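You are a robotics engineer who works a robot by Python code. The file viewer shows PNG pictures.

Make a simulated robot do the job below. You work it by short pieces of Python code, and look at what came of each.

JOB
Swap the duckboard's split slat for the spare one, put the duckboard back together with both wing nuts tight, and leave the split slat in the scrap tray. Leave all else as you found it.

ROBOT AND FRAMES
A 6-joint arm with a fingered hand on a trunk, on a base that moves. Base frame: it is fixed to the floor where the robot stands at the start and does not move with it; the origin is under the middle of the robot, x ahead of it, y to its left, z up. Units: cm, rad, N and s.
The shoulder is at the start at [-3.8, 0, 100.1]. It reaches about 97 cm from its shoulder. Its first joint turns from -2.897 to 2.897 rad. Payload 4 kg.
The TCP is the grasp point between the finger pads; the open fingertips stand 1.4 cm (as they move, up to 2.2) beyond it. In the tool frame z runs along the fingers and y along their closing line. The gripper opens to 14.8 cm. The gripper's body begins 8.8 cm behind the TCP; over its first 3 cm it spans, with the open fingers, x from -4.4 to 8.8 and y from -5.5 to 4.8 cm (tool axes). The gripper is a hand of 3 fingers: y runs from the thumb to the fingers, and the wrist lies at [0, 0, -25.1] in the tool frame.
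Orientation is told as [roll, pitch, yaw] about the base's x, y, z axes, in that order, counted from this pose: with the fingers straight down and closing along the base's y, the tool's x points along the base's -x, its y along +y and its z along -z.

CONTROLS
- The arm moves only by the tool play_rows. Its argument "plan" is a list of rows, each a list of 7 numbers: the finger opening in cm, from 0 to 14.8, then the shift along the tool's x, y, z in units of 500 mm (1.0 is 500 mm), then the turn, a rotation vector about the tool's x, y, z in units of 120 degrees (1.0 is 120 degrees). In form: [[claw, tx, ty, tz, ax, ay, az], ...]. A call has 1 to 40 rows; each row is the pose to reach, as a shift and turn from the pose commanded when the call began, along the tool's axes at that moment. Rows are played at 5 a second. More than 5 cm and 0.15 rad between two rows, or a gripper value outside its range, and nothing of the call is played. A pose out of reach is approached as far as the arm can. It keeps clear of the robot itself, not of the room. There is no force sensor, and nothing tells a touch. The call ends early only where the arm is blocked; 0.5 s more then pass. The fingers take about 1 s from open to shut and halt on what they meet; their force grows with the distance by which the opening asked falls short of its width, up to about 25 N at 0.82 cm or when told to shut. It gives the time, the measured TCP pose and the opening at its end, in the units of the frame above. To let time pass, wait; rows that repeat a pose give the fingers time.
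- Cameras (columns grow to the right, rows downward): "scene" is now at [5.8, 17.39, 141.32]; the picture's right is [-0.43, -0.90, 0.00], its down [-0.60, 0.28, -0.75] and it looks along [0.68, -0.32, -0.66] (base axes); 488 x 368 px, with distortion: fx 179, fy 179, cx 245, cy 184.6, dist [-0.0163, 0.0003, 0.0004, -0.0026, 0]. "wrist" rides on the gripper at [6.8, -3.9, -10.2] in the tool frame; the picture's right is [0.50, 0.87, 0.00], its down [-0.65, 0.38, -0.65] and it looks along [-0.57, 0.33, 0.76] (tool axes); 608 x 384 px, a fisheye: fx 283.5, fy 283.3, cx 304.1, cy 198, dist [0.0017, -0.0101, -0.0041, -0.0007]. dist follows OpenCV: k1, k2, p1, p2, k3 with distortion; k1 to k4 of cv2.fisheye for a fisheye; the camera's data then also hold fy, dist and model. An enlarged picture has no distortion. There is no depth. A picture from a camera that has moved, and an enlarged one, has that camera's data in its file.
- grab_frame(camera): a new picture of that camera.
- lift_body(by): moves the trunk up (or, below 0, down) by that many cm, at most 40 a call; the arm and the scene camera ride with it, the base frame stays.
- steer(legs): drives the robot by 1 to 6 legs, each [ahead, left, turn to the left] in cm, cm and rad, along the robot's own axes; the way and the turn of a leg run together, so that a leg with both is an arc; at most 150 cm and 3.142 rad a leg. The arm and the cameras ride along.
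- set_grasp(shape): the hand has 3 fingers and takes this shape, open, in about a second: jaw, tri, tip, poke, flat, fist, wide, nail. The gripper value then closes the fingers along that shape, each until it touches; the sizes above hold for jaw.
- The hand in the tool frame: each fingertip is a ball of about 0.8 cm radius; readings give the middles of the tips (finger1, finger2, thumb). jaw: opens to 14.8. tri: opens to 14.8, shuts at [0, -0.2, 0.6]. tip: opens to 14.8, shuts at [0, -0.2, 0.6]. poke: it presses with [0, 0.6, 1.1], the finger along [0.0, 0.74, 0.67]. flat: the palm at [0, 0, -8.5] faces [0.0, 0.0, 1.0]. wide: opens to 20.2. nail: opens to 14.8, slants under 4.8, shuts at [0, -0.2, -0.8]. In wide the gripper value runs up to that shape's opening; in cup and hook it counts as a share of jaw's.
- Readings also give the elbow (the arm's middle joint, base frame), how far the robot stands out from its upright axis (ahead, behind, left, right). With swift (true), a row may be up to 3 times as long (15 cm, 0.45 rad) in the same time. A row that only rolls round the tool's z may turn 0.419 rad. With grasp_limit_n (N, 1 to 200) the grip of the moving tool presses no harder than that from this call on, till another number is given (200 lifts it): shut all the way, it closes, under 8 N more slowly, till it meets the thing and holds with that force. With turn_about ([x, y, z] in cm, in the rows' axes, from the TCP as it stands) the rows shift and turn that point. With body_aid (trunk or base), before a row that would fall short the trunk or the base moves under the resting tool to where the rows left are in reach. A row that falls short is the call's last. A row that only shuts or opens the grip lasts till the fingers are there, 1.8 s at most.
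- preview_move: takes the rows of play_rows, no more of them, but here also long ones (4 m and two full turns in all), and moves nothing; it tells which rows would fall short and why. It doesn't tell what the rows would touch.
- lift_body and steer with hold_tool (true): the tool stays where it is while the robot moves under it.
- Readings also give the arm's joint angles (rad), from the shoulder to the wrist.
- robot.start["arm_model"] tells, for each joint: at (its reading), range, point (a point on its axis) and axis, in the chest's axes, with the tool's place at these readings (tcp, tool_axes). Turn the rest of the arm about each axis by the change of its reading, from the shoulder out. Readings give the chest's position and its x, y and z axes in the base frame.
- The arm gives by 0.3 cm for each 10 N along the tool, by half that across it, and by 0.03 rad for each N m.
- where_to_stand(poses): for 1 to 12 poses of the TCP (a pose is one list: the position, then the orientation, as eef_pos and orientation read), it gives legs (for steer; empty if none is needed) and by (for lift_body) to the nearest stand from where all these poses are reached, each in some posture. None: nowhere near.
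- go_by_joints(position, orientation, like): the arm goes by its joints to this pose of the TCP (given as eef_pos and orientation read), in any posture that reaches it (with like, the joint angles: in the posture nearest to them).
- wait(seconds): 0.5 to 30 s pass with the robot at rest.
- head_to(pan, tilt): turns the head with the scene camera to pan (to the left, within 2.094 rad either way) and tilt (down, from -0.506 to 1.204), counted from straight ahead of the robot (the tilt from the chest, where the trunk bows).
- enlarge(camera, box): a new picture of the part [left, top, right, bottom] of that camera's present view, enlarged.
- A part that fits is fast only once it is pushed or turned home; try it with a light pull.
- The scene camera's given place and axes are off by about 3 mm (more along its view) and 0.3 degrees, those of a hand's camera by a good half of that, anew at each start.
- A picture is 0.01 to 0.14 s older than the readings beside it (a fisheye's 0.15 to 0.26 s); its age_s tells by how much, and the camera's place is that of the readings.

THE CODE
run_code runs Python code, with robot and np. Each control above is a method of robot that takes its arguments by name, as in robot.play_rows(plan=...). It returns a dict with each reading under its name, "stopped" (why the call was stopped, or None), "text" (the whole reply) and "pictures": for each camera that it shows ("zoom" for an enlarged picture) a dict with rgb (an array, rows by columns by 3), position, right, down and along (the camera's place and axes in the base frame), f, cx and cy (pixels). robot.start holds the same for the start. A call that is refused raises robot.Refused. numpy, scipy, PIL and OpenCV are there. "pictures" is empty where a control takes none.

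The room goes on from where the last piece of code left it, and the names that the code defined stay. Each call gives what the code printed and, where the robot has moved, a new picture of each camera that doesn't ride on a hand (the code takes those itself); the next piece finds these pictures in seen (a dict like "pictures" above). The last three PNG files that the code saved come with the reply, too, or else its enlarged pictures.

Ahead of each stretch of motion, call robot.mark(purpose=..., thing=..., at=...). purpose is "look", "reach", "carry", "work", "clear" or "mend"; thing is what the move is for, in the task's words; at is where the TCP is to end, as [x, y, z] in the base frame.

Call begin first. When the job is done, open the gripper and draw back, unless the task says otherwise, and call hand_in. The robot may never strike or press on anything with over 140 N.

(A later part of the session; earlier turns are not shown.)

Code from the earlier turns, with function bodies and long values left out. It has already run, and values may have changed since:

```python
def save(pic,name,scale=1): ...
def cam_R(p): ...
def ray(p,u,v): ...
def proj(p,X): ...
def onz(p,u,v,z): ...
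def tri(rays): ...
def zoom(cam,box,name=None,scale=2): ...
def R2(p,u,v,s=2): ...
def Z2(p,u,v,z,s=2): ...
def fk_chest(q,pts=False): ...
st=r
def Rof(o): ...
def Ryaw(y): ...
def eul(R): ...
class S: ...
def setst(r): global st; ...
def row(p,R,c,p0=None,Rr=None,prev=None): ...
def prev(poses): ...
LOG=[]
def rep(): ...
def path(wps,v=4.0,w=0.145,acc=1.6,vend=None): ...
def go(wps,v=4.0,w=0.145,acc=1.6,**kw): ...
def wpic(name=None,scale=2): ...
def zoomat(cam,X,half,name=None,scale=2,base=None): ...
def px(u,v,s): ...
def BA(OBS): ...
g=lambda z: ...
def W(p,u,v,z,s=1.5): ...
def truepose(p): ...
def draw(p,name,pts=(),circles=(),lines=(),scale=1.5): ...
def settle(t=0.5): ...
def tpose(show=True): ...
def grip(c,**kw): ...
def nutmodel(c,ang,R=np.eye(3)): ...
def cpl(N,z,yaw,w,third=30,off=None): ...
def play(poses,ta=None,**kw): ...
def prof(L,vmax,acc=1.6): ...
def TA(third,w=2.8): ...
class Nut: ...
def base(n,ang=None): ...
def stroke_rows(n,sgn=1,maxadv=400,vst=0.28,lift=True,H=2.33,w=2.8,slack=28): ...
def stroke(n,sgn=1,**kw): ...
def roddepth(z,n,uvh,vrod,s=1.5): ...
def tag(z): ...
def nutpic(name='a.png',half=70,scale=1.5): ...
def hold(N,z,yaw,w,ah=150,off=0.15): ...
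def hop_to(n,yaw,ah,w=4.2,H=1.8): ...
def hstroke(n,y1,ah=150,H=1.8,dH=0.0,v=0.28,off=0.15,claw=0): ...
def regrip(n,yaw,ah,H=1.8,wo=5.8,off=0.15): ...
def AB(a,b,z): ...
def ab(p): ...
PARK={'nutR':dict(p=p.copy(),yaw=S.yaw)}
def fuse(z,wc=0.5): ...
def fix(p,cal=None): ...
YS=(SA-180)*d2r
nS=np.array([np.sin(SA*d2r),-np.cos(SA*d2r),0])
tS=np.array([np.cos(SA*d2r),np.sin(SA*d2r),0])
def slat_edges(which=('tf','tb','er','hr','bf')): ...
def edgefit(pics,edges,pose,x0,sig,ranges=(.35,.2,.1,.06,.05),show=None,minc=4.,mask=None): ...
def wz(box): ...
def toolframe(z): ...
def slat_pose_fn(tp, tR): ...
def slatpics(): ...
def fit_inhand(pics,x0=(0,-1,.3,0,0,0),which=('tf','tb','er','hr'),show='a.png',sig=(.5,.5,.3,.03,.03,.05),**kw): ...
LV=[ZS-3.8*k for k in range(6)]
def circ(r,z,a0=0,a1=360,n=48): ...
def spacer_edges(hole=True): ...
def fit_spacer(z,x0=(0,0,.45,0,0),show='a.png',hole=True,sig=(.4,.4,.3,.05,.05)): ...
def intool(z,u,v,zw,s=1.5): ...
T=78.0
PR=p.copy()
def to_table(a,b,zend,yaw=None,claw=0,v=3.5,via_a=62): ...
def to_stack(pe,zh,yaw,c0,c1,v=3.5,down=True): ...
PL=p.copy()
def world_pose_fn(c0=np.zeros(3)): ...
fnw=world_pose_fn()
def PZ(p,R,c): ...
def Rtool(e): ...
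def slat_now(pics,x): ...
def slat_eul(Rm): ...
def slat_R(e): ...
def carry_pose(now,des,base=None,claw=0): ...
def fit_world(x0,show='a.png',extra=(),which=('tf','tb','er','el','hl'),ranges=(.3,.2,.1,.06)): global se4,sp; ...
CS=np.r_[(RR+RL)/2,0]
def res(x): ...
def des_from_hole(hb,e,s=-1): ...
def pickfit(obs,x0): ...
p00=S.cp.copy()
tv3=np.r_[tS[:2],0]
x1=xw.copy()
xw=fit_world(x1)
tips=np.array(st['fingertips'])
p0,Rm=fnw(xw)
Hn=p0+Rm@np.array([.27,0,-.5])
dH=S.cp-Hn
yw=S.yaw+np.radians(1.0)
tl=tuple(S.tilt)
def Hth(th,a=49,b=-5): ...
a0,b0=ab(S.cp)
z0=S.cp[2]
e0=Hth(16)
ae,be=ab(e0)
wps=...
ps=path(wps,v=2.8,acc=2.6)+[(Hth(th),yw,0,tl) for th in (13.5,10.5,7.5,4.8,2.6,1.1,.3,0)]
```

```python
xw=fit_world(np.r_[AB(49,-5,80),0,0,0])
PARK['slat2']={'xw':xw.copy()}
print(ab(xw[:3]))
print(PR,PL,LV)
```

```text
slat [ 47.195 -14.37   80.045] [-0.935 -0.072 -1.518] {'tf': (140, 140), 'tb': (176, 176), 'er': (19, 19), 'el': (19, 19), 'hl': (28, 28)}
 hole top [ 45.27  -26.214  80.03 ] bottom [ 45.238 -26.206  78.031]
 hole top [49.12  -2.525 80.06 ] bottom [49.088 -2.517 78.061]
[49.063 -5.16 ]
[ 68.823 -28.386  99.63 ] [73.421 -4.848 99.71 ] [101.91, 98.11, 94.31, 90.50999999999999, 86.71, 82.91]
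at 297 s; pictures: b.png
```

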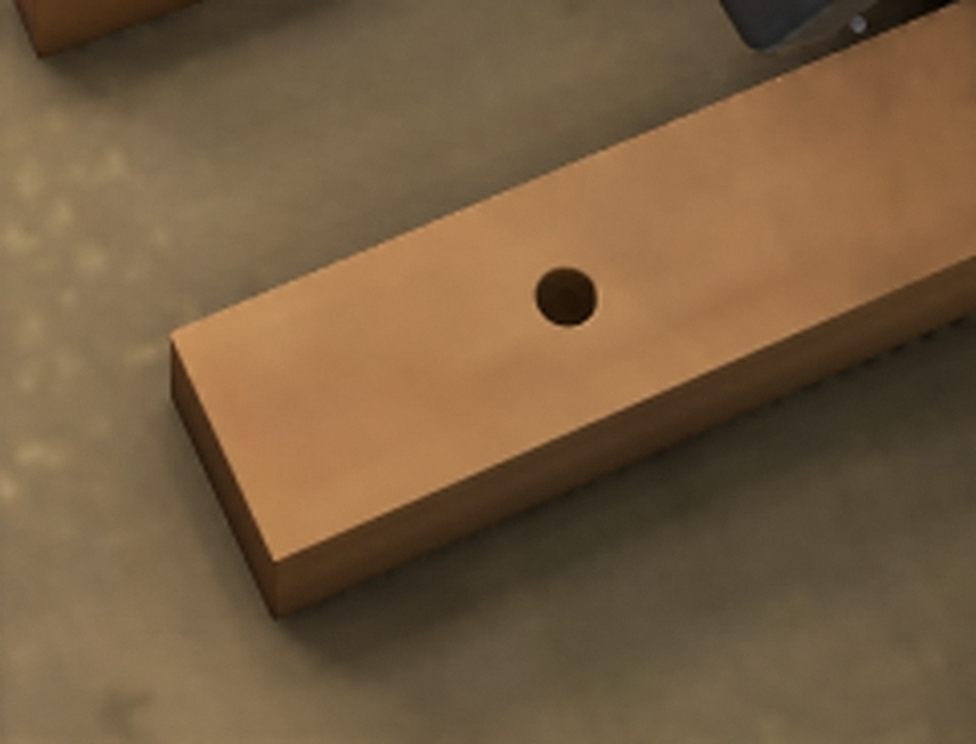

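```python
robot.mark(purpose='clear',thing='second slat',at=[48.8,-14.2,84.5])
tl=tuple(S.tilt)
play([(S.cp,S.yaw,7.9,tl)]);rep()
PR2=np.r_[PR[:2],95.85];PL2=np.r_[PL[:2],95.9]
robot.mark(purpose='reach',thing='right spacer',at=[float(v) for v in PR2])
a0,b0=ab(S.cp);a,b=ab(PR2);y0=S.yaw
wps=[(AB(a0-.2,b0+.4,S.cp[2]+3.5),y0,7.9,tl),(AB(59,b0+.35*(b-b0),99),(y0+YS)/2,6.6,(tl[0]*.4,tl[1]*.4)),(AB(a-6,b0+.85*(b-b0),105.7),YS,5.4),(np.r_[PR2[:2],105.0],YS,5.4),(np.r_[PR2[:2],101],YS,5.4),(PR2,YS,5.4)]
play(path(wps,v=3.5,acc=2.0));rep();settle()
z=wz([215,70,395,250]);save(z,'c.png',1.5)
x,hb=fit_spacer(z,x0=(0,0,.3,0,0),hole=False)
```

```text
t=298.3 cmd [ 48.829 -14.204  79.972] yaw -102.2 | err [-0.039 -0.226  0.188] rot [ 0.001 -0.001 -0.003] | w 7.87 tips [[3.91, 2.29, 0.51], [-4.22, 2.41, 0.56], [0.01, -4.86, 0.67]] q [0.316, 0.759, 0.0, 2.004, -0.344, 0.347, 0.099]
t=302.1 cmd [ 68.823 -28.386  95.85 ] yaw -100.8 | err [-0.163  0.026  0.08 ] rot [ 0.002 -0.     0.006] | w 5.56 tips [[2.99, 1.78, 0.64], [-3.02, 1.79, 0.6], [0.01, -3.5, 0.58]] q [0.443, 0.951, 0.0, 0.927, 0.047, 1.171, -0.4]
spacer in hand [0.157 0.021 0.33 ] deg [-0.436  0.121] sd [0.005 0.004 0.009] [0.163 0.141] {'top': (67, 72), 'bot': (26, 26)} bottom [ 68.811 -28.248  94.427] in tool [0.153 0.008 1.47 ]
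at 303 s; pictures: scene, c.png, a.png
```

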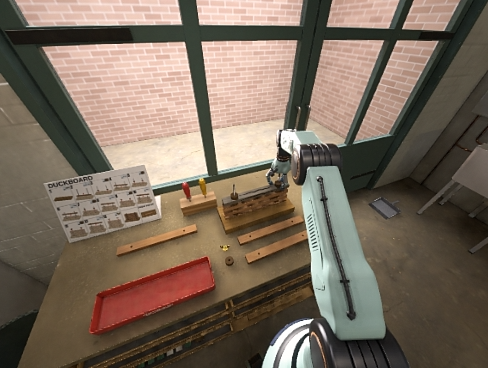

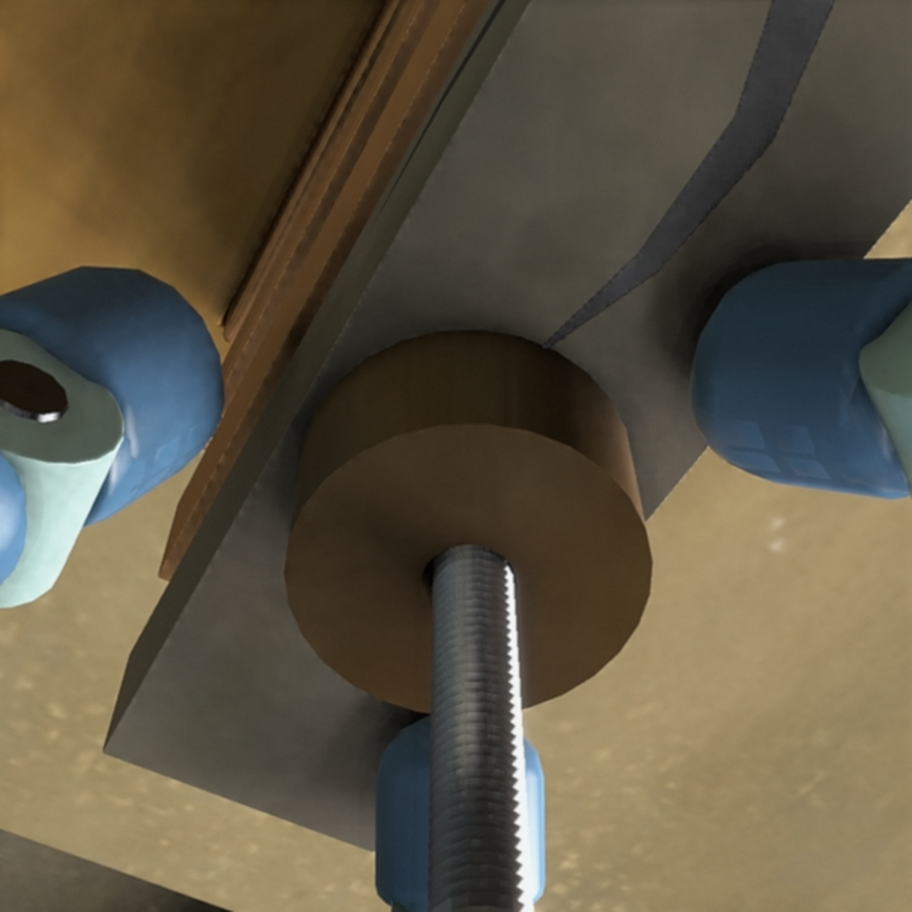

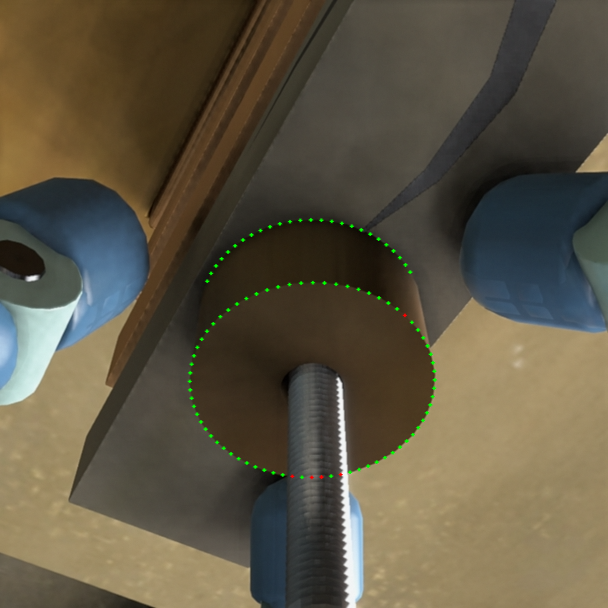

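```python
pc=S.cp+tv3*.1
play([(pc,YS,4.6),(pc,YS,4.6)],grasp_limit_n=4);grip(0,grasp_limit_n=4);settle(.6);rep()
robot.mark(purpose='carry',thing='right spacer',at=[float(v) for v in AB(43,-30,79.5).round(1)])
play(path([(np.r_[pc[:2],105.75],YS,0)],v=1.5,acc=2.5));rep();settle()
zg1=wz([215,70,395,250]);save(zg1,'c.png',1.5)
x,hb=fit_spacer(zg1,x0=(0,0,.3,0,0))
```

```text
t=304.6 cmd [ 68.841 -28.288  95.85 ] yaw -100.8 | err [0.019 0.018 0.06 ] rot [ 0.002 -0.     0.004] | w 2.57 tips [[1.7, 0.84, 0.48], [-1.78, 1.0, 0.46], [0.0, -2.0, 0.6]] q [0.442, 0.948, 0.0, 0.935, 0.049, 1.169, -0.398]
t=305.2 cmd [ 68.841 -28.288  95.85 ] yaw -100.8 | err [0.019 0.028 0.07 ] rot [ 0.002 -0.     0.004] | w 2.5 tips [[1.64, 0.74, 0.54], [-1.86, 1.05, 0.5], [-0.06, -1.89, 0.64]] q [0.442, 0.948, 0.0, 0.935, 0.049, 1.169, -0.398]
t=307.5 cmd [ 68.841 -28.288 105.75 ] yaw -100.8 | err [-0.131 -0.032 -0.03 ] rot [ 0.002 -0.     0.006] | w 2.45 tips [[1.65, 0.84, 0.63], [-1.81, 1.14, 0.63], [-0.04, -1.94, 0.58]] q [0.449, 0.867, 0.0, 0.806, 0.047, 1.379, -0.396]
spacer in hand [-0.21   0.076  0.292] deg [-0.661  0.079] sd [0.007 0.005 0.011] [0.213 0.171] {'top': (47, 47), 'bot': (14, 14), 'h': (21, 24)} bottom [ 68.823 -28.588 104.212] in tool [-0.213  0.055  1.508]
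at 308 s; pictures: scene, c.png, a.png
```

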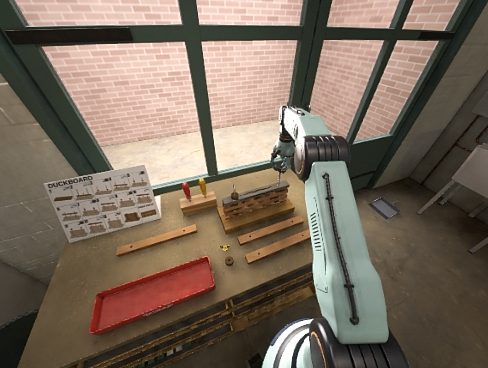

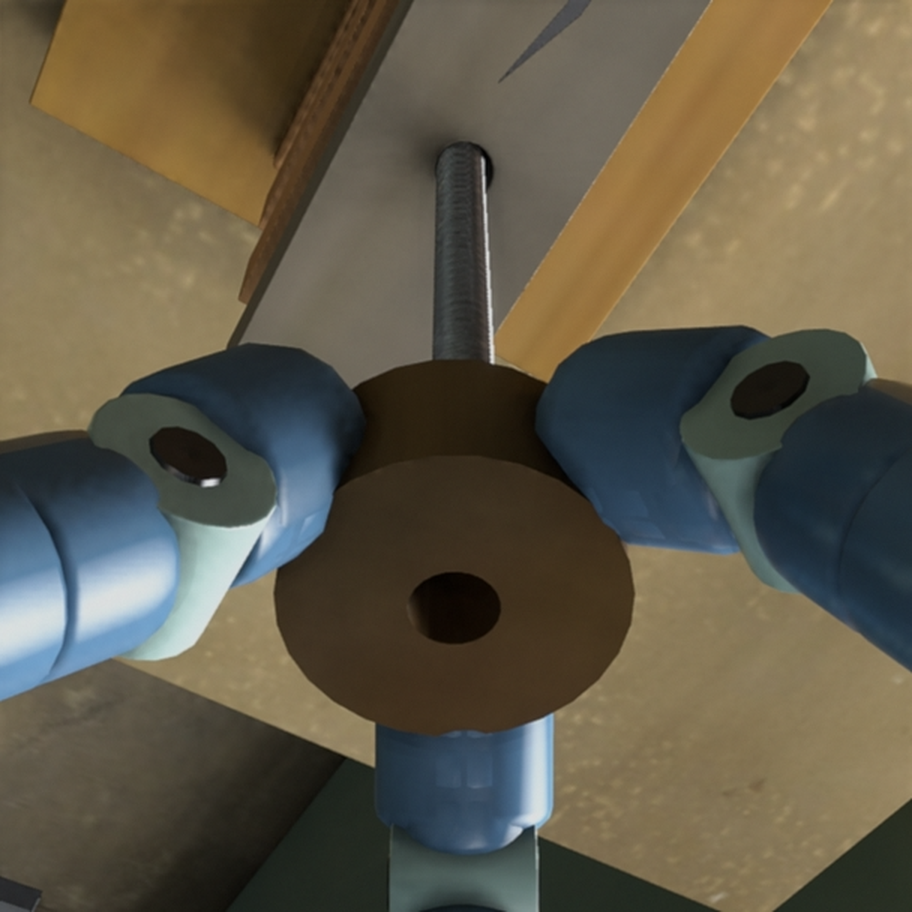

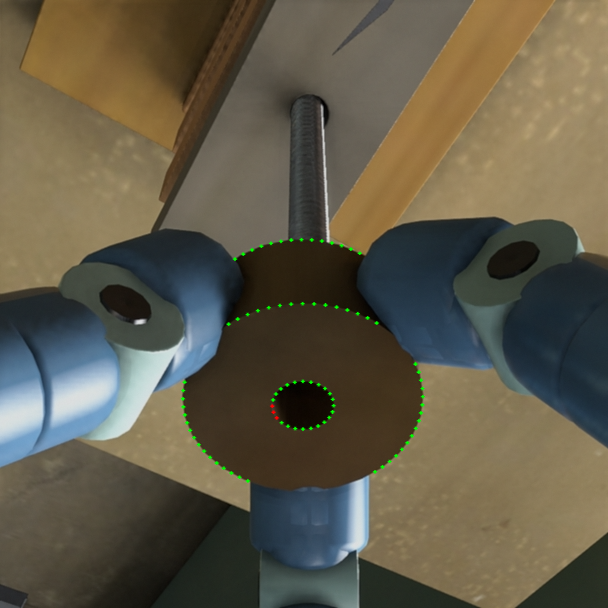

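```python
play(to_table(43,-30,79.52,yaw=YS));rep();settle()
z=wz([215,70,395,250]);x,hb=fit_spacer(z,x0=x,show=None)
PARK['sp2R']={'p':S.cp.copy(),'yaw':YS,'x':x,'hb':hb}
robot.mark(purpose='clear',thing='right spacer',at=[float(v) for v in AB(43,-30,84).round(1)])
play([(S.cp,YS,5.4)]);rep()
robot.mark(purpose='reach',thing='left spacer',at=[float(v) for v in PL2])
a0,b0=ab(S.cp);a,b=ab(PL2)
wps=[(AB(a0,b0,S.cp[2]+4.5),YS,5.4),(AB(57,b0+.45*(b-b0),99),YS,5.4),(AB(a-6,b0+.88*(b-b0),105.7),YS,5.4),(np.r_[PL2[:2],105.0],YS,5.4),(np.r_[PL2[:2],101],YS,5.4),(PL2,YS,5.4)]
play(path(wps,v=3.8,acc=2.0));rep();settle()
z=wz([215,70,395,250]);save(z,'c.png',1.5)
x,hb=fit_spacer(z,x0=(0,0,.3,0,0),hole=False,show=None)
```

```text
t=312.1 cmd [ 36.532 -37.609  79.52 ] yaw -100.8 | err [ 0.098 -0.071 -0.02 ] rot [0.    0.    0.006] | w 2.45 tips [[1.64, 0.69, 0.54], [-1.81, 1.14, 0.63], [0.05, -1.87, 0.53]] q [0.929, 0.895, 0.0, 1.721, 0.182, 0.471, -1.028]
spacer in hand [-0.212  0.025  0.326] deg [-0.205  0.062] sd [0.007 0.005 0.011] [0.239 0.182] {'top': (45, 45), 'bot': (12, 12), 'h': (22, 24)} bottom [ 36.542 -37.884  78.053] in tool [-0.214  0.019  1.474]
t=314.3 cmd [ 36.532 -37.609  79.52 ] yaw -100.8 | err [ 0.098 -0.021 -0.1  ] rot [ 0.002 -0.     0.006] | w 5.38 tips [[2.7, 1.55, 0.55], [-2.72, 1.52, 0.53], [0.0, -3.41, 0.52]] q [0.929, 0.897, 0.0, 1.721, 0.182, 0.471, -1.028]
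t=318.9 cmd [73.421 -4.848 95.9  ] yaw -100.8 | err [-0.121 -0.052  0.07 ] rot [ 0.002 -0.     0.006] | w 5.37 tips [[3.09, 1.78, 0.62], [-3.03, 1.83, 0.61], [0.02, -3.55, 0.65]] q [0.077, 0.792, 0.0, 1.229, 0.012, 1.021, -0.023]
spacer in hand [ 0.094 -0.037  0.26 ] deg [-0.314  0.254] sd [0.005 0.004 0.009] [0.158 0.138] {'top': (70, 72), 'bot': (26, 26)} bottom [73.35  -4.836 94.376] in tool [ 0.086 -0.047  1.54 ]
at 320 s; pictures: scene, c.png
```

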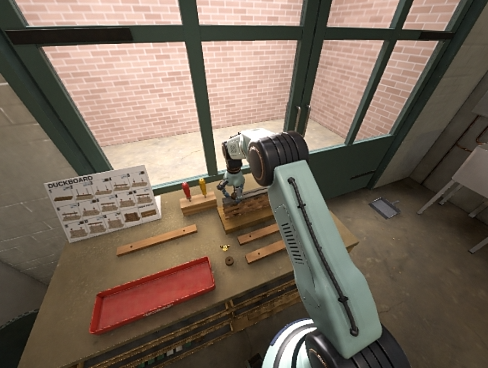

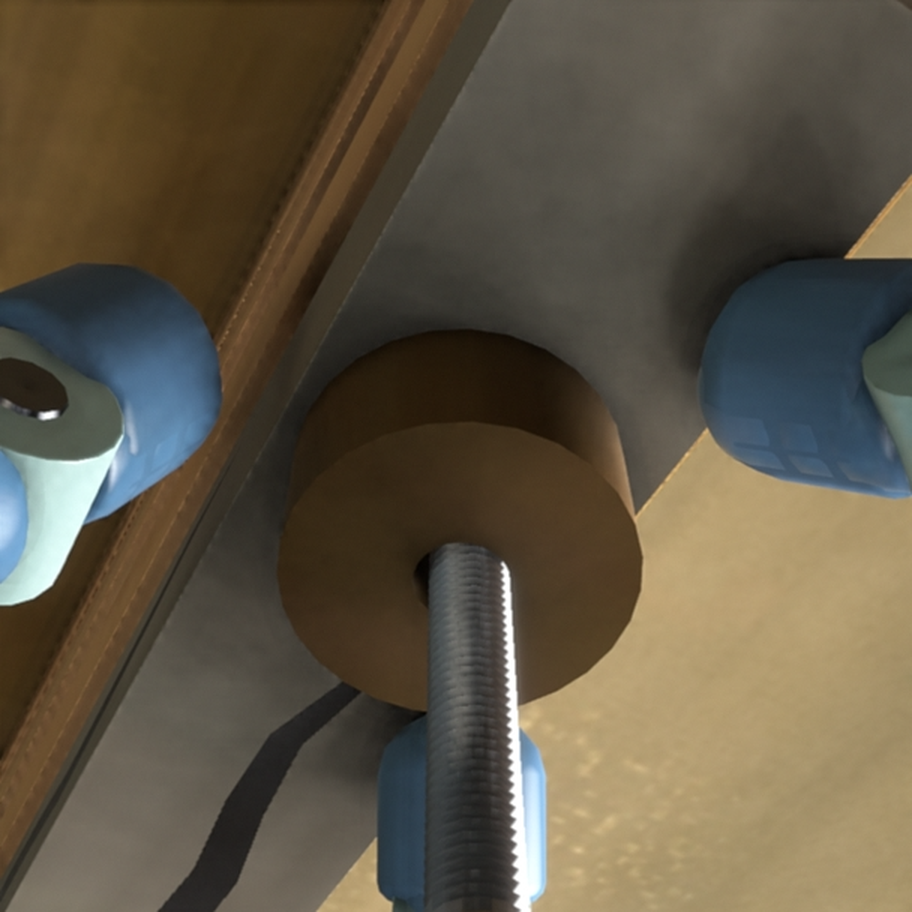

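```python
pc=S.cp+tv3*.06
play([(pc,YS,4.6),(pc,YS,4.6)],grasp_limit_n=4);grip(0,grasp_limit_n=4);settle(.6);rep()
robot.mark(purpose='carry',thing='left spacer',at=[float(v) for v in AB(43,20,79.5).round(1)])
play(path([(np.r_[pc[:2],105.75],YS,0)],v=1.5,acc=2.5));rep();settle()
zg2=wz([215,70,395,250]);save(zg2,'c.png',1.5)
x,hb=fit_spacer(zg2,x0=(0,0,.3,0,0),show=None)
```

```text
t=322.1 cmd [73.433 -4.789 95.9  ] yaw -100.8 | err [-0.123  0.049  0.07 ] rot [0.002 0.001 0.006] | w 2.72 tips [[1.73, 0.84, 0.47], [-1.68, 1.03, 0.53], [-0.01, -2.13, 0.53]] q [0.075, 0.794, 0.0, 1.227, 0.012, 1.021, -0.021]
t=322.7 cmd [73.433 -4.789 95.9  ] yaw -100.8 | err [-0.123  0.049  0.09 ] rot [0.002 0.001 0.006] | w 2.73 tips [[1.72, 0.94, 0.51], [-1.68, 1.03, 0.53], [-0.02, -2.13, 0.6]] q [0.075, 0.794, 0.0, 1.227, 0.01, 1.021, -0.021]
t=325.0 cmd [ 73.433  -4.789 105.75 ] yaw -100.8 | err [-0.023  0.069 -0.13 ] rot [ 0.002 -0.     0.006] | w 2.68 tips [[1.75, 0.95, 0.67], [-1.7, 1.1, 0.48], [-0.03, -2.04, 0.48]] q [0.073, 0.689, 0.0, 1.127, 0.01, 1.223, -0.017]
spacer in hand [-0.074  0.057  0.335] deg [-0.703  0.635] sd [0.006 0.004 0.01 ] [0.21  0.163] {'top': (48, 48), 'bot': (17, 17), 'h': (22, 24)} bottom [ 73.418  -4.877 104.308] in tool [-0.094  0.035  1.464]
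at 325 s; pictures: scene, c.png
```

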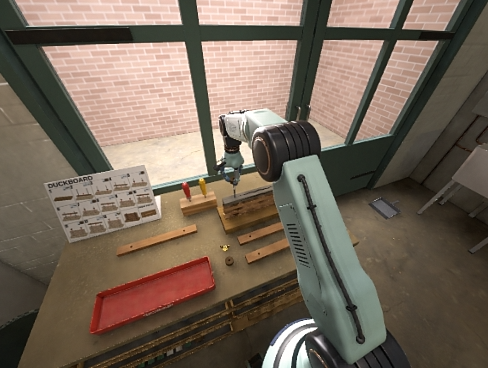

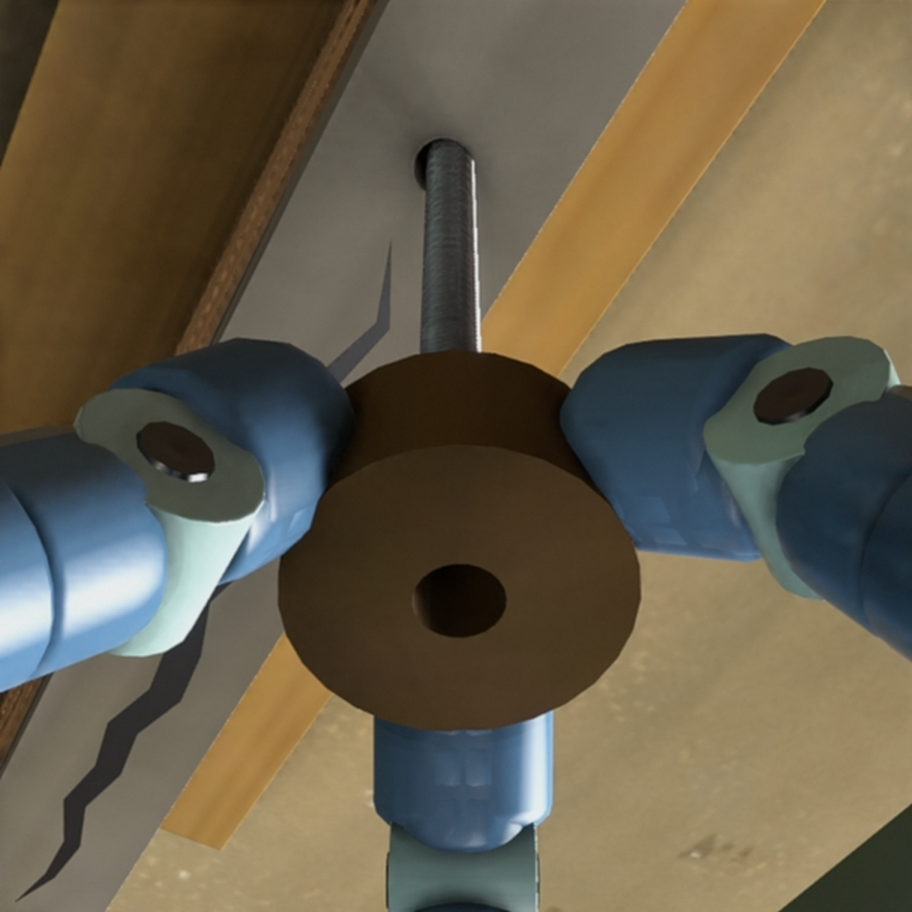

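```python
play(to_table(43,20,79.5,yaw=YS));rep();settle()
z=wz([215,70,395,250]);x,hb=fit_spacer(z,x0=x,show=None)
PARK['sp2L']={'p':S.cp.copy(),'yaw':YS,'x':x,'hb':hb}
for L in LOG:
    if abs(ab(L[1])[1]+3)<4 and L[0]<292: print(L[0],L[1].round(2),'ab',ab(L[1]).round(2),'yaw',round(np.degrees(L[2]),1),'c',round(L[3],2),'w',L[6],L[7])
```

```text
t=329.5 cmd [46.012 11.484 79.5  ] yaw -100.8 | err [-0.012  0.036  0.06 ] rot [0.004 0.    0.006] | w 2.62 tips [[1.7, 1.01, 0.48], [-1.72, 1.02, 0.45], [-0.03, -2.04, 0.48]] q [-0.232, 0.693, 0.0, 2.304, -0.41, 0.051, 0.7]
spacer in hand [-0.07   0.033  0.344] deg [-0.356  0.25 ] sd [0.006 0.004 0.011] [0.209 0.161] {'top': (48, 49), 'bot': (14, 15), 'h': (22, 24)} bottom [46.05  11.36  78.063] in tool [-0.078  0.022  1.456]
177.1 [ 72.19 -16.69 101.86] ab [74.05 -2.7 ] yaw -100.8 c 8.5 w 8.43 [[4.33, 2.46, 0.53], [-4.25, 2.52, 0.57], [0.03, -5.13, 0.6]]
179.5 [ 72.19 -16.69 101.86] ab [74.05 -2.7 ] yaw -100.8 c 0 w 5.26 [[3.06, 1.74, 0.61], [-2.43, 1.49, 0.64], [-0.02, -3.75, 0.54]]
193.7 [ 72.19 -16.74 101.66] ab [74.06 -2.75] yaw -100.8 c 5.2 w 4.8 [[1.66, 1.4, 0.19], [-1.71, 1.44, 0.26], [0.01, -3.34, 0.46]]
196.5 [ 72.19 -16.74 105.66] ab [74.06 -2.75] yaw -100.8 c 5.2 w 5.08 [[2.99, 1.71, 0.58], [-2.97, 1.67, 0.61], [0.01, -3.44, 0.64]]
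199.4 [ 72.29 -16.79 101.66] ab [74.17 -2.78] yaw -100.8 c 4.3 w 4.84 [[1.66, 1.48, 0.19], [-1.66, 1.55, 0.19], [0.01, -3.33, 0.45]]
202.4 [ 72.29 -16.79 102.66] ab [74.17 -2.78] yaw -100.8 c 4.3 w 4.18 [[2.0, 1.34, 0.48], [-2.07, 1.39, 0.47], [-0.02, -2.91, 0.46]]
211.7 [ 72.19 -16.75 101.42] ab [74.06 -2.76] yaw -100.8 c 0 w 4.41 [[2.29, 1.37, 0.68], [-2.48, 1.52, 0.61], [0.0, -3.45, 0.57]]
214.4 [ 72.19 -16.75 102.42] ab [74.06 -2.76] yaw -100.8 c 0 w 4.17 [[1.78, 1.27, 0.51], [-1.97, 1.27, 0.49], [0.05, -3.45, 0.62]]
216.4 [ 72.19 -16.75 105.62] ab [74.06 -2.76] yaw -100.8 c 0 w 4.07 [[1.78, 1.27, 0.51], [-2.0, 1.29, 0.5], [0.04, -3.25, 0.56]]
221.1 [ 57.47 -16.19  79.6 ] ab [59.5 -5. ] yaw -100.8 c 0 w 4.07 [[1.67, 1.29, 0.42], [-2.0, 1.29, 0.5], [0.04, -3.25, 0.56]]
224.0 [ 57.47 -16.19  79.4 ] ab [59.5 -5. ] yaw -100.8 c 7.0 w 7.06 [[3.6, 2.11, 0.59], [-3.8, 2.2, 0.66], [0.01, -4.26, 0.6]]
256.5 [ 72.17 -16.85  97.62] ab [74.06 -2.86] yaw -100.8 c 7.6 w 7.52 [[3.92, 2.25, 0.64], [-3.93, 2.28, 0.55], [0.0, -4.59, 0.58]]
258.7 [ 72.24 -16.78  97.62] ab [74.11 -2.78] yaw -100.8 c 0 w 5.03 [[2.5, 1.44, 0.55], [-2.78, 1.63, 0.56], [-0.03, -3.66, 0.6]]
262.5 [ 72.24 -16.78 105.52] ab [74.11 -2.78] yaw -100.8 c 0 w 3.81 [[1.12, 0.59, 0.41], [-2.13, 1.25, 0.4], [0.06, -2.98, 0.48]]
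266.3 [ 71.53 -16.74 103.02] ab [73.4  -2.87] yaw -98.8 c 8 w 7.89 [[4.17, 2.38, 0.62], [-4.12, 2.35, 0.57], [0.0, -4.83, 0.57]]
268.3 [ 71.53 -16.8  102.84] ab [73.42 -2.93] yaw -98.8 c 0 w 5.2 [[3.04, 1.78, 0.59], [-2.68, 1.65, 0.57], [0.05, -3.64, 0.64]]
274.1 [ 71.72 -16.77 103.35] ab [73.6  -2.87] yaw -98.3 c 0 w 4.62 [[2.43, 1.4, 0.39], [-0.58, 0.94, 0.62], [0.02, -4.28, 0.61]]
276.2 [ 72.57 -17.02 103.4 ] ab [74.49 -2.95] yaw -102.5 c 0 w 4.64 [[2.43, 1.4, 0.39], [-0.58, 0.94, 0.62], [0.02, -4.28, 0.61]]
278.5 [ 72.69 -16.92 102.12] ab [74.58 -2.83] yaw -102.5 c 0 w 4.61 [[2.43, 1.4, 0.39], [-0.58, 0.94, 0.62], [0.02, -4.28, 0.61]]
280.6 [ 72.75 -16.96 103.25] ab [74.64 -2.86] yaw -102.3 c 0 w 4.61 [[2.43, 1.4, 0.39], [-0.58, 0.94, 0.62], [0.02, -4.28, 0.61]]
281.6 [ 72.75 -16.96 103.25] ab [74.64 -2.86] yaw -102.3 c 0 w 4.47 [[2.19, 1.31, 0.46], [-0.42, 0.91, 0.58], [0.02, -4.28, 0.61]]
285.0 [ 72.77 -16.97 104.13] ab [74.67 -2.87] yaw -102.4 c 0 w 4.48 [[2.13, 1.26, 0.31], [-0.43, 0.99, 0.45], [0.02, -4.28, 0.61]]
287.0 [ 72.77 -16.97 106.13] ab [74.67 -2.87] yaw -102.4 c 0 w 4.46 [[2.13, 1.26, 0.31], [-0.32, 0.91, 0.46], [0.02, -4.28, 0.61]]
288.8 [ 72.7  -16.7  107.15] ab [74.55 -2.62] yaw -103.2 c 0 w 4.46 [[2.13, 1.26, 0.31], [-0.32, 0.91, 0.46], [0.02, -4.28, 0.61]]
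290.7 [ 72.53 -17.57 108.65] ab [74.55 -3.5 ] yaw -103.2 c 0 w 4.46 [[2.13, 1.26, 0.31], [-0.2, 0.91, 0.53], [0.02, -4.28, 0.61]]
at 330 s; pictures: scene, 554_zoom.png
```

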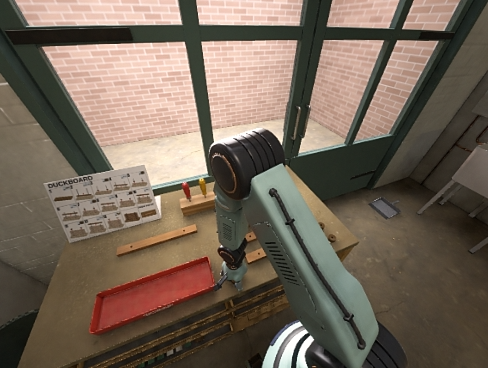

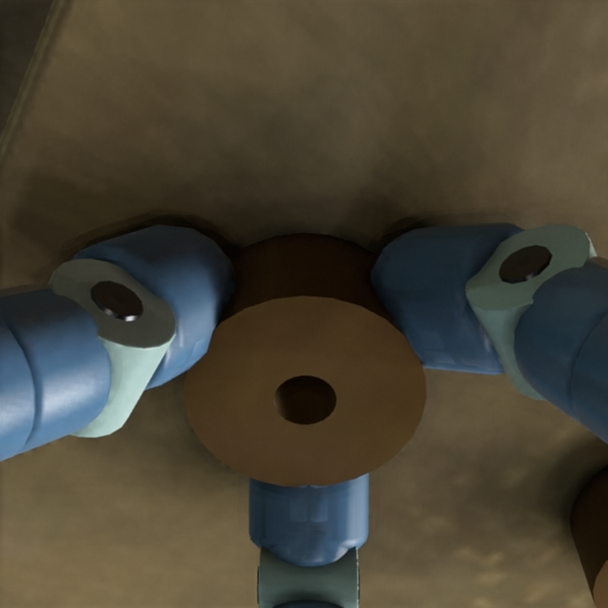

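```python
robot.mark(purpose='clear',thing='left spacer',at=[float(v) for v in AB(43,20,84).round(1)])
play([(S.cp,YS,5.4)]);rep()
G3=np.array([72.19,-16.75,93.82])
robot.mark(purpose='reach',thing='split slat',at=[float(v) for v in G3])
a0,b0=ab(S.cp);a,b=ab(G3)
wps=[(AB(a0,b0,S.cp[2]+4.5),YS,5.4),(AB(54,b0+.65*(b-b0),95.5),YS,6.6),(AB(a-7,b+.3,100),YS,7.2),(np.r_[G3[:2],98],YS,7.2),(G3,YS,7.2)]
play(path(wps,v=3.6,acc=2.0));rep();settle()
x3=fit_world(np.r_[CS[:2],94.4,0,0,0])
print('rel',ab(S.cp)-ab(x3[:3]))
pw=wpic('d.png')
```

```text
t=331.9 cmd [46.012 11.484 79.5  ] yaw -100.8 | err [-0.162  0.086 -0.07 ] rot [0.002 0.001 0.006] | w 5.38 tips [[2.75, 1.62, 0.5], [-2.84, 1.59, 0.5], [0.08, -3.31, 0.4]] q [-0.232, 0.695, 0.0, 2.304, -0.412, 0.051, 0.702]
t=335.9 cmd [ 72.19 -16.75  93.82] yaw -100.8 | err [-0.06  0.01 -0.03] rot [0.002 0.001 0.004] | w 7.13 tips [[3.87, 2.25, 0.55], [-3.85, 2.22, 0.51], [-0.02, -4.39, 0.58]] q [0.26, 0.894, 0.0, 1.096, 0.031, 1.056, -0.216]
slat [ 71.115 -16.713  94.374] [-0.051  0.106 -0.058] {'tf': (142, 142), 'tb': (157, 161), 'er': (6, 10), 'el': (18, 19), 'hl': (21, 27)}
 hole top [ 68.889 -28.504  94.396] bottom [ 68.886 -28.508  92.396]
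 hole top [73.341 -4.921 94.352] bottom [73.339 -4.924 92.352]
rel [1.063 0.167]
at 336 s; pictures: scene, b.png, d.png
```

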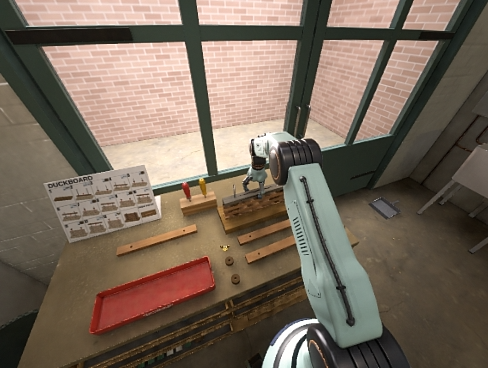

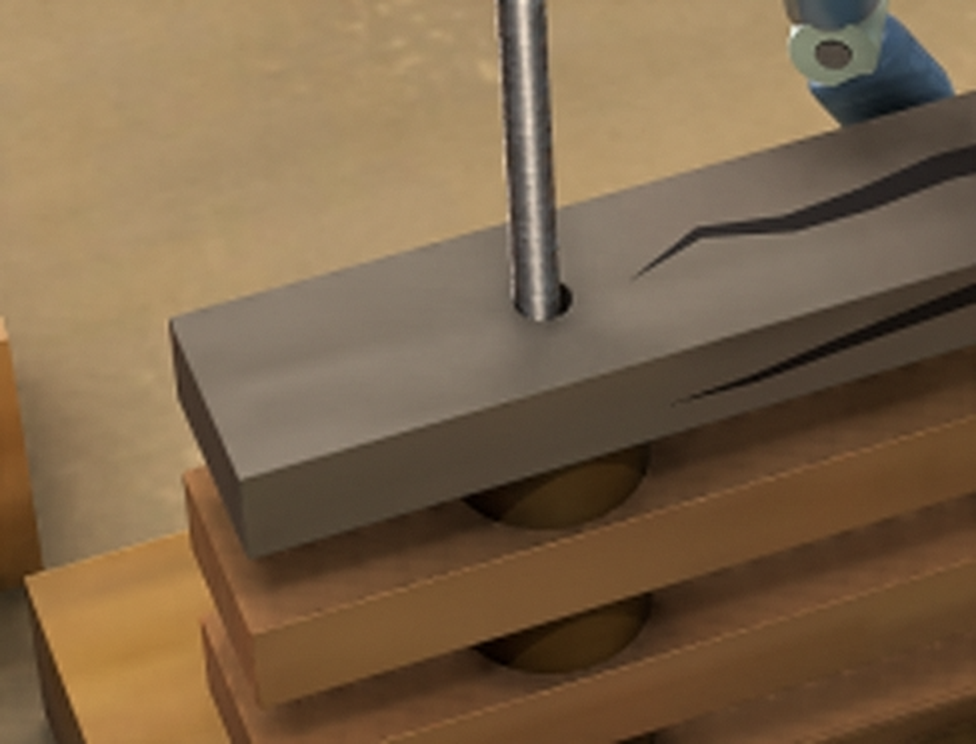

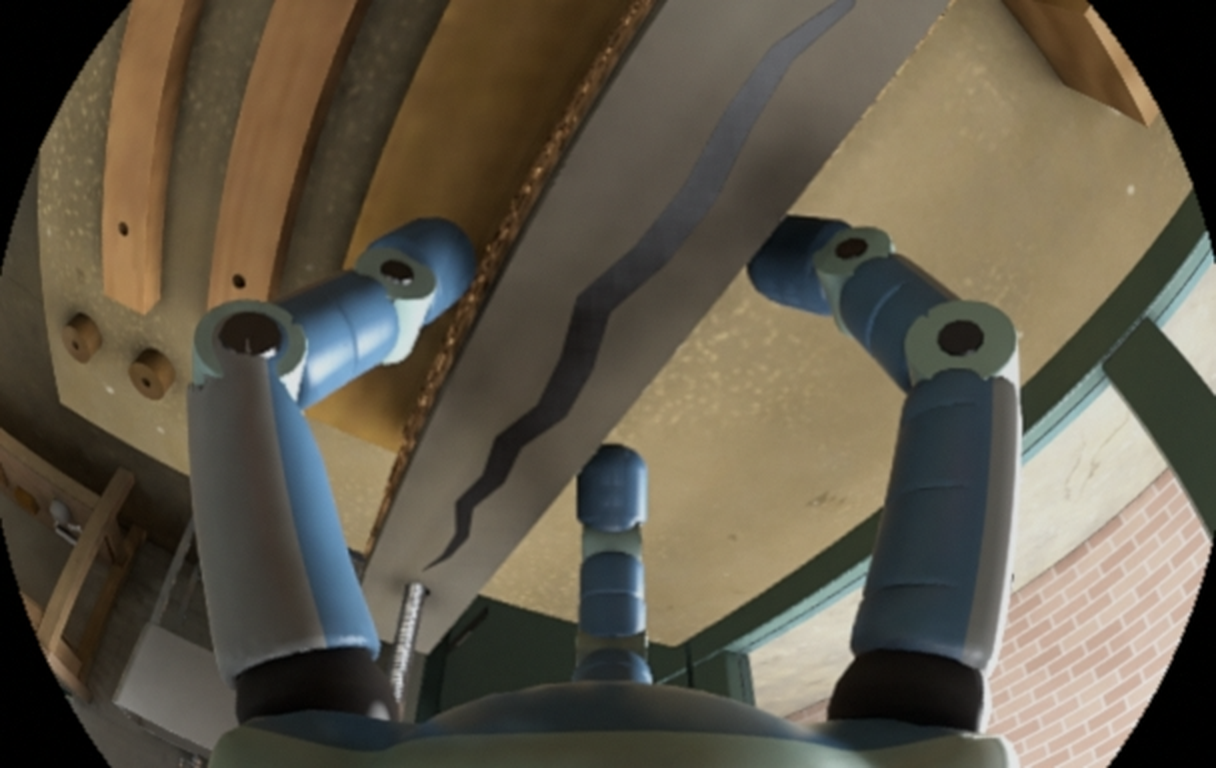

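```python
nv3=np.r_[nS[:2],0]
pc=S.cp-tv3*.12-nv3*.04+np.array([0,0,-.05])
play([(pc,YS,6.4),(pc,YS,6.2)],grasp_limit_n=4);rep()
grip(0,grasp_limit_n=4)
for i in range(3): settle(.7);rep()
x3=fit_world(x3,show=None)
pw=wpic('d.png')
```

```text
t=337.4 cmd [ 72.128 -16.86   93.77 ] yaw -100.8 | err [0.032 0.    0.1  ] rot [0.002 0.001 0.006] | w 5.99 tips [[3.17, 1.95, 0.58], [-3.35, 1.96, 0.57], [0.01, -3.92, 0.65]] q [0.262, 0.892, 0.0, 1.1, 0.033, 1.054, -0.218]
t=338.3 cmd [ 72.128 -16.86   93.77 ] yaw -100.8 | err [0.052 0.01  0.1  ] rot [0.002 0.001 0.006] | w 5.2 tips [[2.61, 1.53, 0.58], [-3.01, 1.77, 0.61], [-0.07, -3.66, 0.54]] q [0.262, 0.892, 0.0, 1.1, 0.033, 1.054, -0.218]
t=339.0 cmd [ 72.128 -16.86   93.77 ] yaw -100.8 | err [0.062 0.01  0.14 ] rot [ 0.002 -0.     0.004] | w 4.72 tips [[1.84, 1.25, 0.71], [-3.01, 1.77, 0.61], [-0.07, -3.66, 0.54]] q [0.262, 0.892, 0.0, 1.098, 0.033, 1.054, -0.218]
t=339.7 cmd [ 72.128 -16.86   93.77 ] yaw -100.8 | err [-0.028 -0.04   0.01 ] rot [ 0.002 -0.     0.004] | w 4.24 tips [[1.17, 1.02, 0.75], [-3.01, 1.77, 0.61], [0.07, -3.81, 0.77]] q [0.264, 0.894, 0.0, 1.096, 0.033, 1.056, -0.218]
t=340.4 cmd [ 72.128 -16.86   93.77 ] yaw -100.8 | err [ 0.002 -0.1   -0.09 ] rot [0.002 0.001 0.004] | w 4.13 tips [[0.51, 0.99, 0.75], [-2.29, 1.39, 0.39], [0.02, -3.68, 0.66]] q [0.264, 0.895, 0.0, 1.096, 0.033, 1.054, -0.218]
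slat [ 70.816 -16.667  94.445] [0.377 0.094 0.341] {'tf': (119, 119), 'tb': (153, 156), 'er': (4, 8), 'el': (18, 19), 'hl': (22, 23)}
 hole top [ 68.508 -28.443  94.465] bottom [ 68.52  -28.448  92.465]
 hole top [73.125 -4.891 94.425] bottom [73.137 -4.897 92.425]
at 340 s; pictures: scene, b.png, d.png
```

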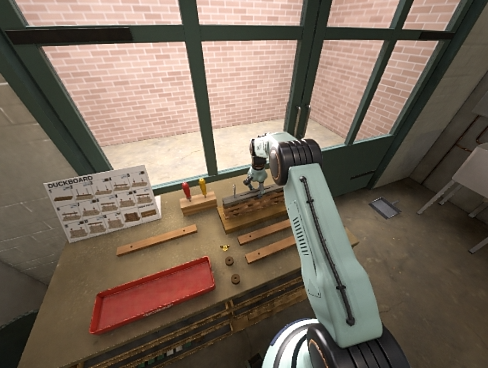

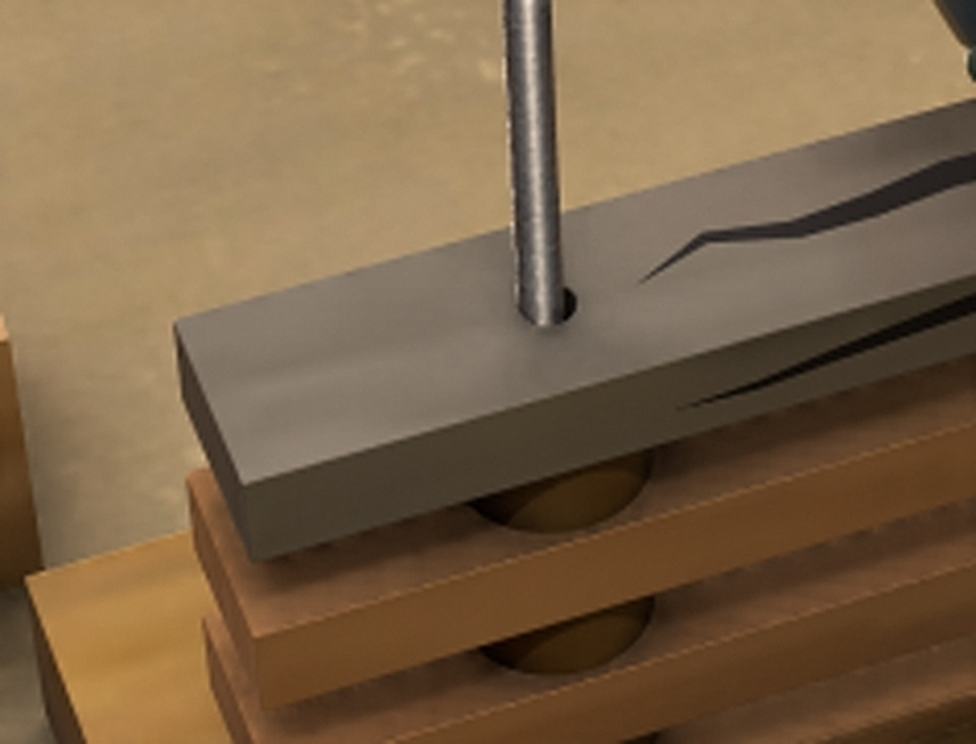

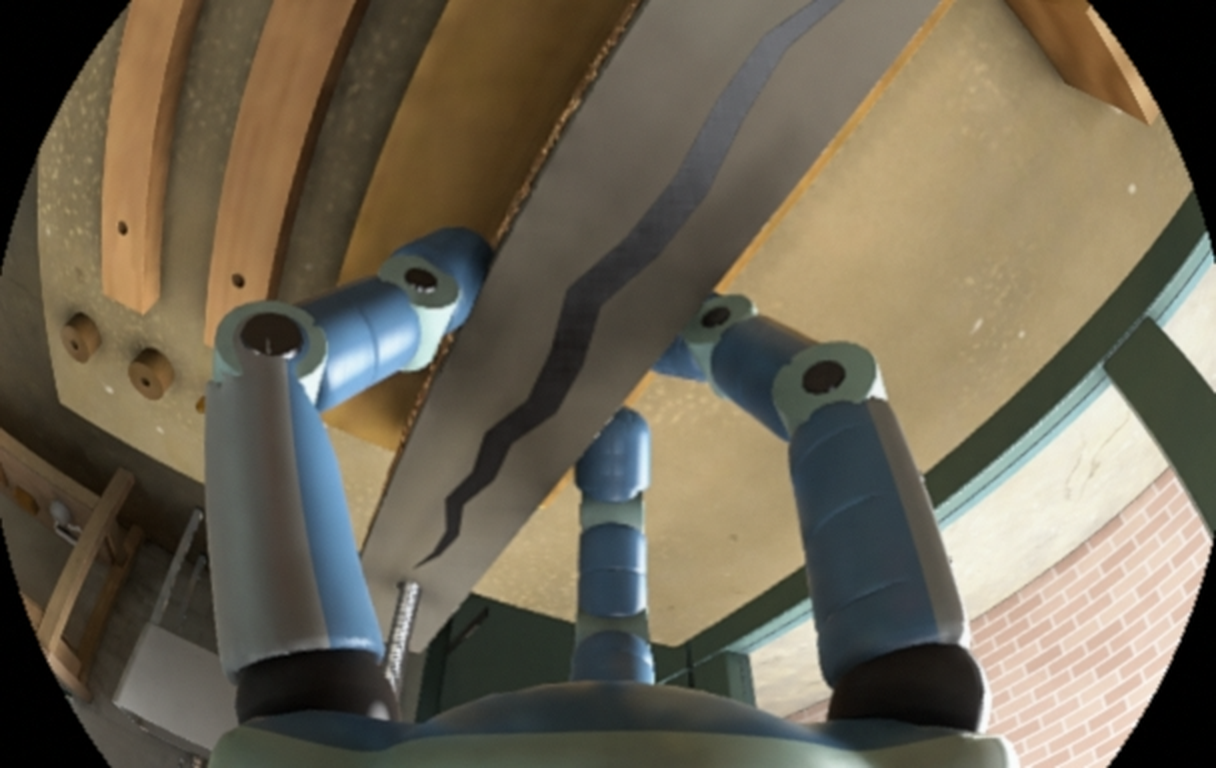

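```python
for i in range(3): settle(.6);rep()
x3=fit_world(x3,show=None)
p0,Rm=fnw(x3)
def tips_in(x):
    p0,Rm=fnw(x)
    print('slat in tool',S.tR.T@(p0-S.tp),'tips in slat',[list((Rm.T@(S.tp+S.tR@np.array(t_)-p0)).round(2)) for t_ in st['fingertips']])
tips_in(x3)
zz=zoomat('scene',S.cp+np.array([0,0,1]),16,'c.png',scale=2)
zw=wz([220,90,420,290]);save(zw,'d.png',1.5)
```

```text
t=341.0 cmd [ 72.128 -16.86   93.77 ] yaw -100.8 | err [ 0.012 -0.11  -0.08 ] rot [0.002 0.001 0.004] | w 4.14 tips [[0.51, 0.99, 0.75], [-2.29, 1.39, 0.39], [0.02, -3.68, 0.66]] q [0.264, 0.895, 0.0, 1.096, 0.033, 1.054, -0.218]
t=341.6 cmd [ 72.128 -16.86   93.77 ] yaw -100.8 | err [ 0.012 -0.11  -0.08 ] rot [0.002 0.001 0.004] | w 4.14 tips [[0.51, 0.99, 0.75], [-2.29, 1.39, 0.39], [0.02, -3.68, 0.66]] q [0.264, 0.895, 0.0, 1.096, 0.033, 1.054, -0.218]
t=342.2 cmd [ 72.128 -16.86   93.77 ] yaw -100.8 | err [ 0.012 -0.11  -0.08 ] rot [0.002 0.001 0.004] | w 4.14 tips [[0.51, 0.99, 0.75], [-2.29, 1.39, 0.39], [0.02, -3.68, 0.66]] q [0.264, 0.895, 0.0, 1.096, 0.033, 1.054, -0.218]
slat [ 70.85  -16.672  94.444] [0.361 0.091 0.345] {'tf': (120, 120), 'tb': (149, 155), 'er': (4, 8), 'el': (18, 19), 'hl': (23, 26)}
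 hole top [ 68.541 -28.448  94.463] bottom [ 68.553 -28.454  92.463]
 hole top [73.159 -4.897 94.425] bottom [73.171 -4.902 92.425]
slat in tool [ 0.1   -1.415 -0.645] tips in slat [[np.float64(0.44), np.float64(2.39), np.float64(-1.41)], [np.float64(-2.35), np.float64(2.82), np.float64(-1.06)], [np.float64(-0.1), np.float64(-2.27), np.float64(-1.29)]]
at 342 s; pictures: scene, b.png, c.png, d.png
```

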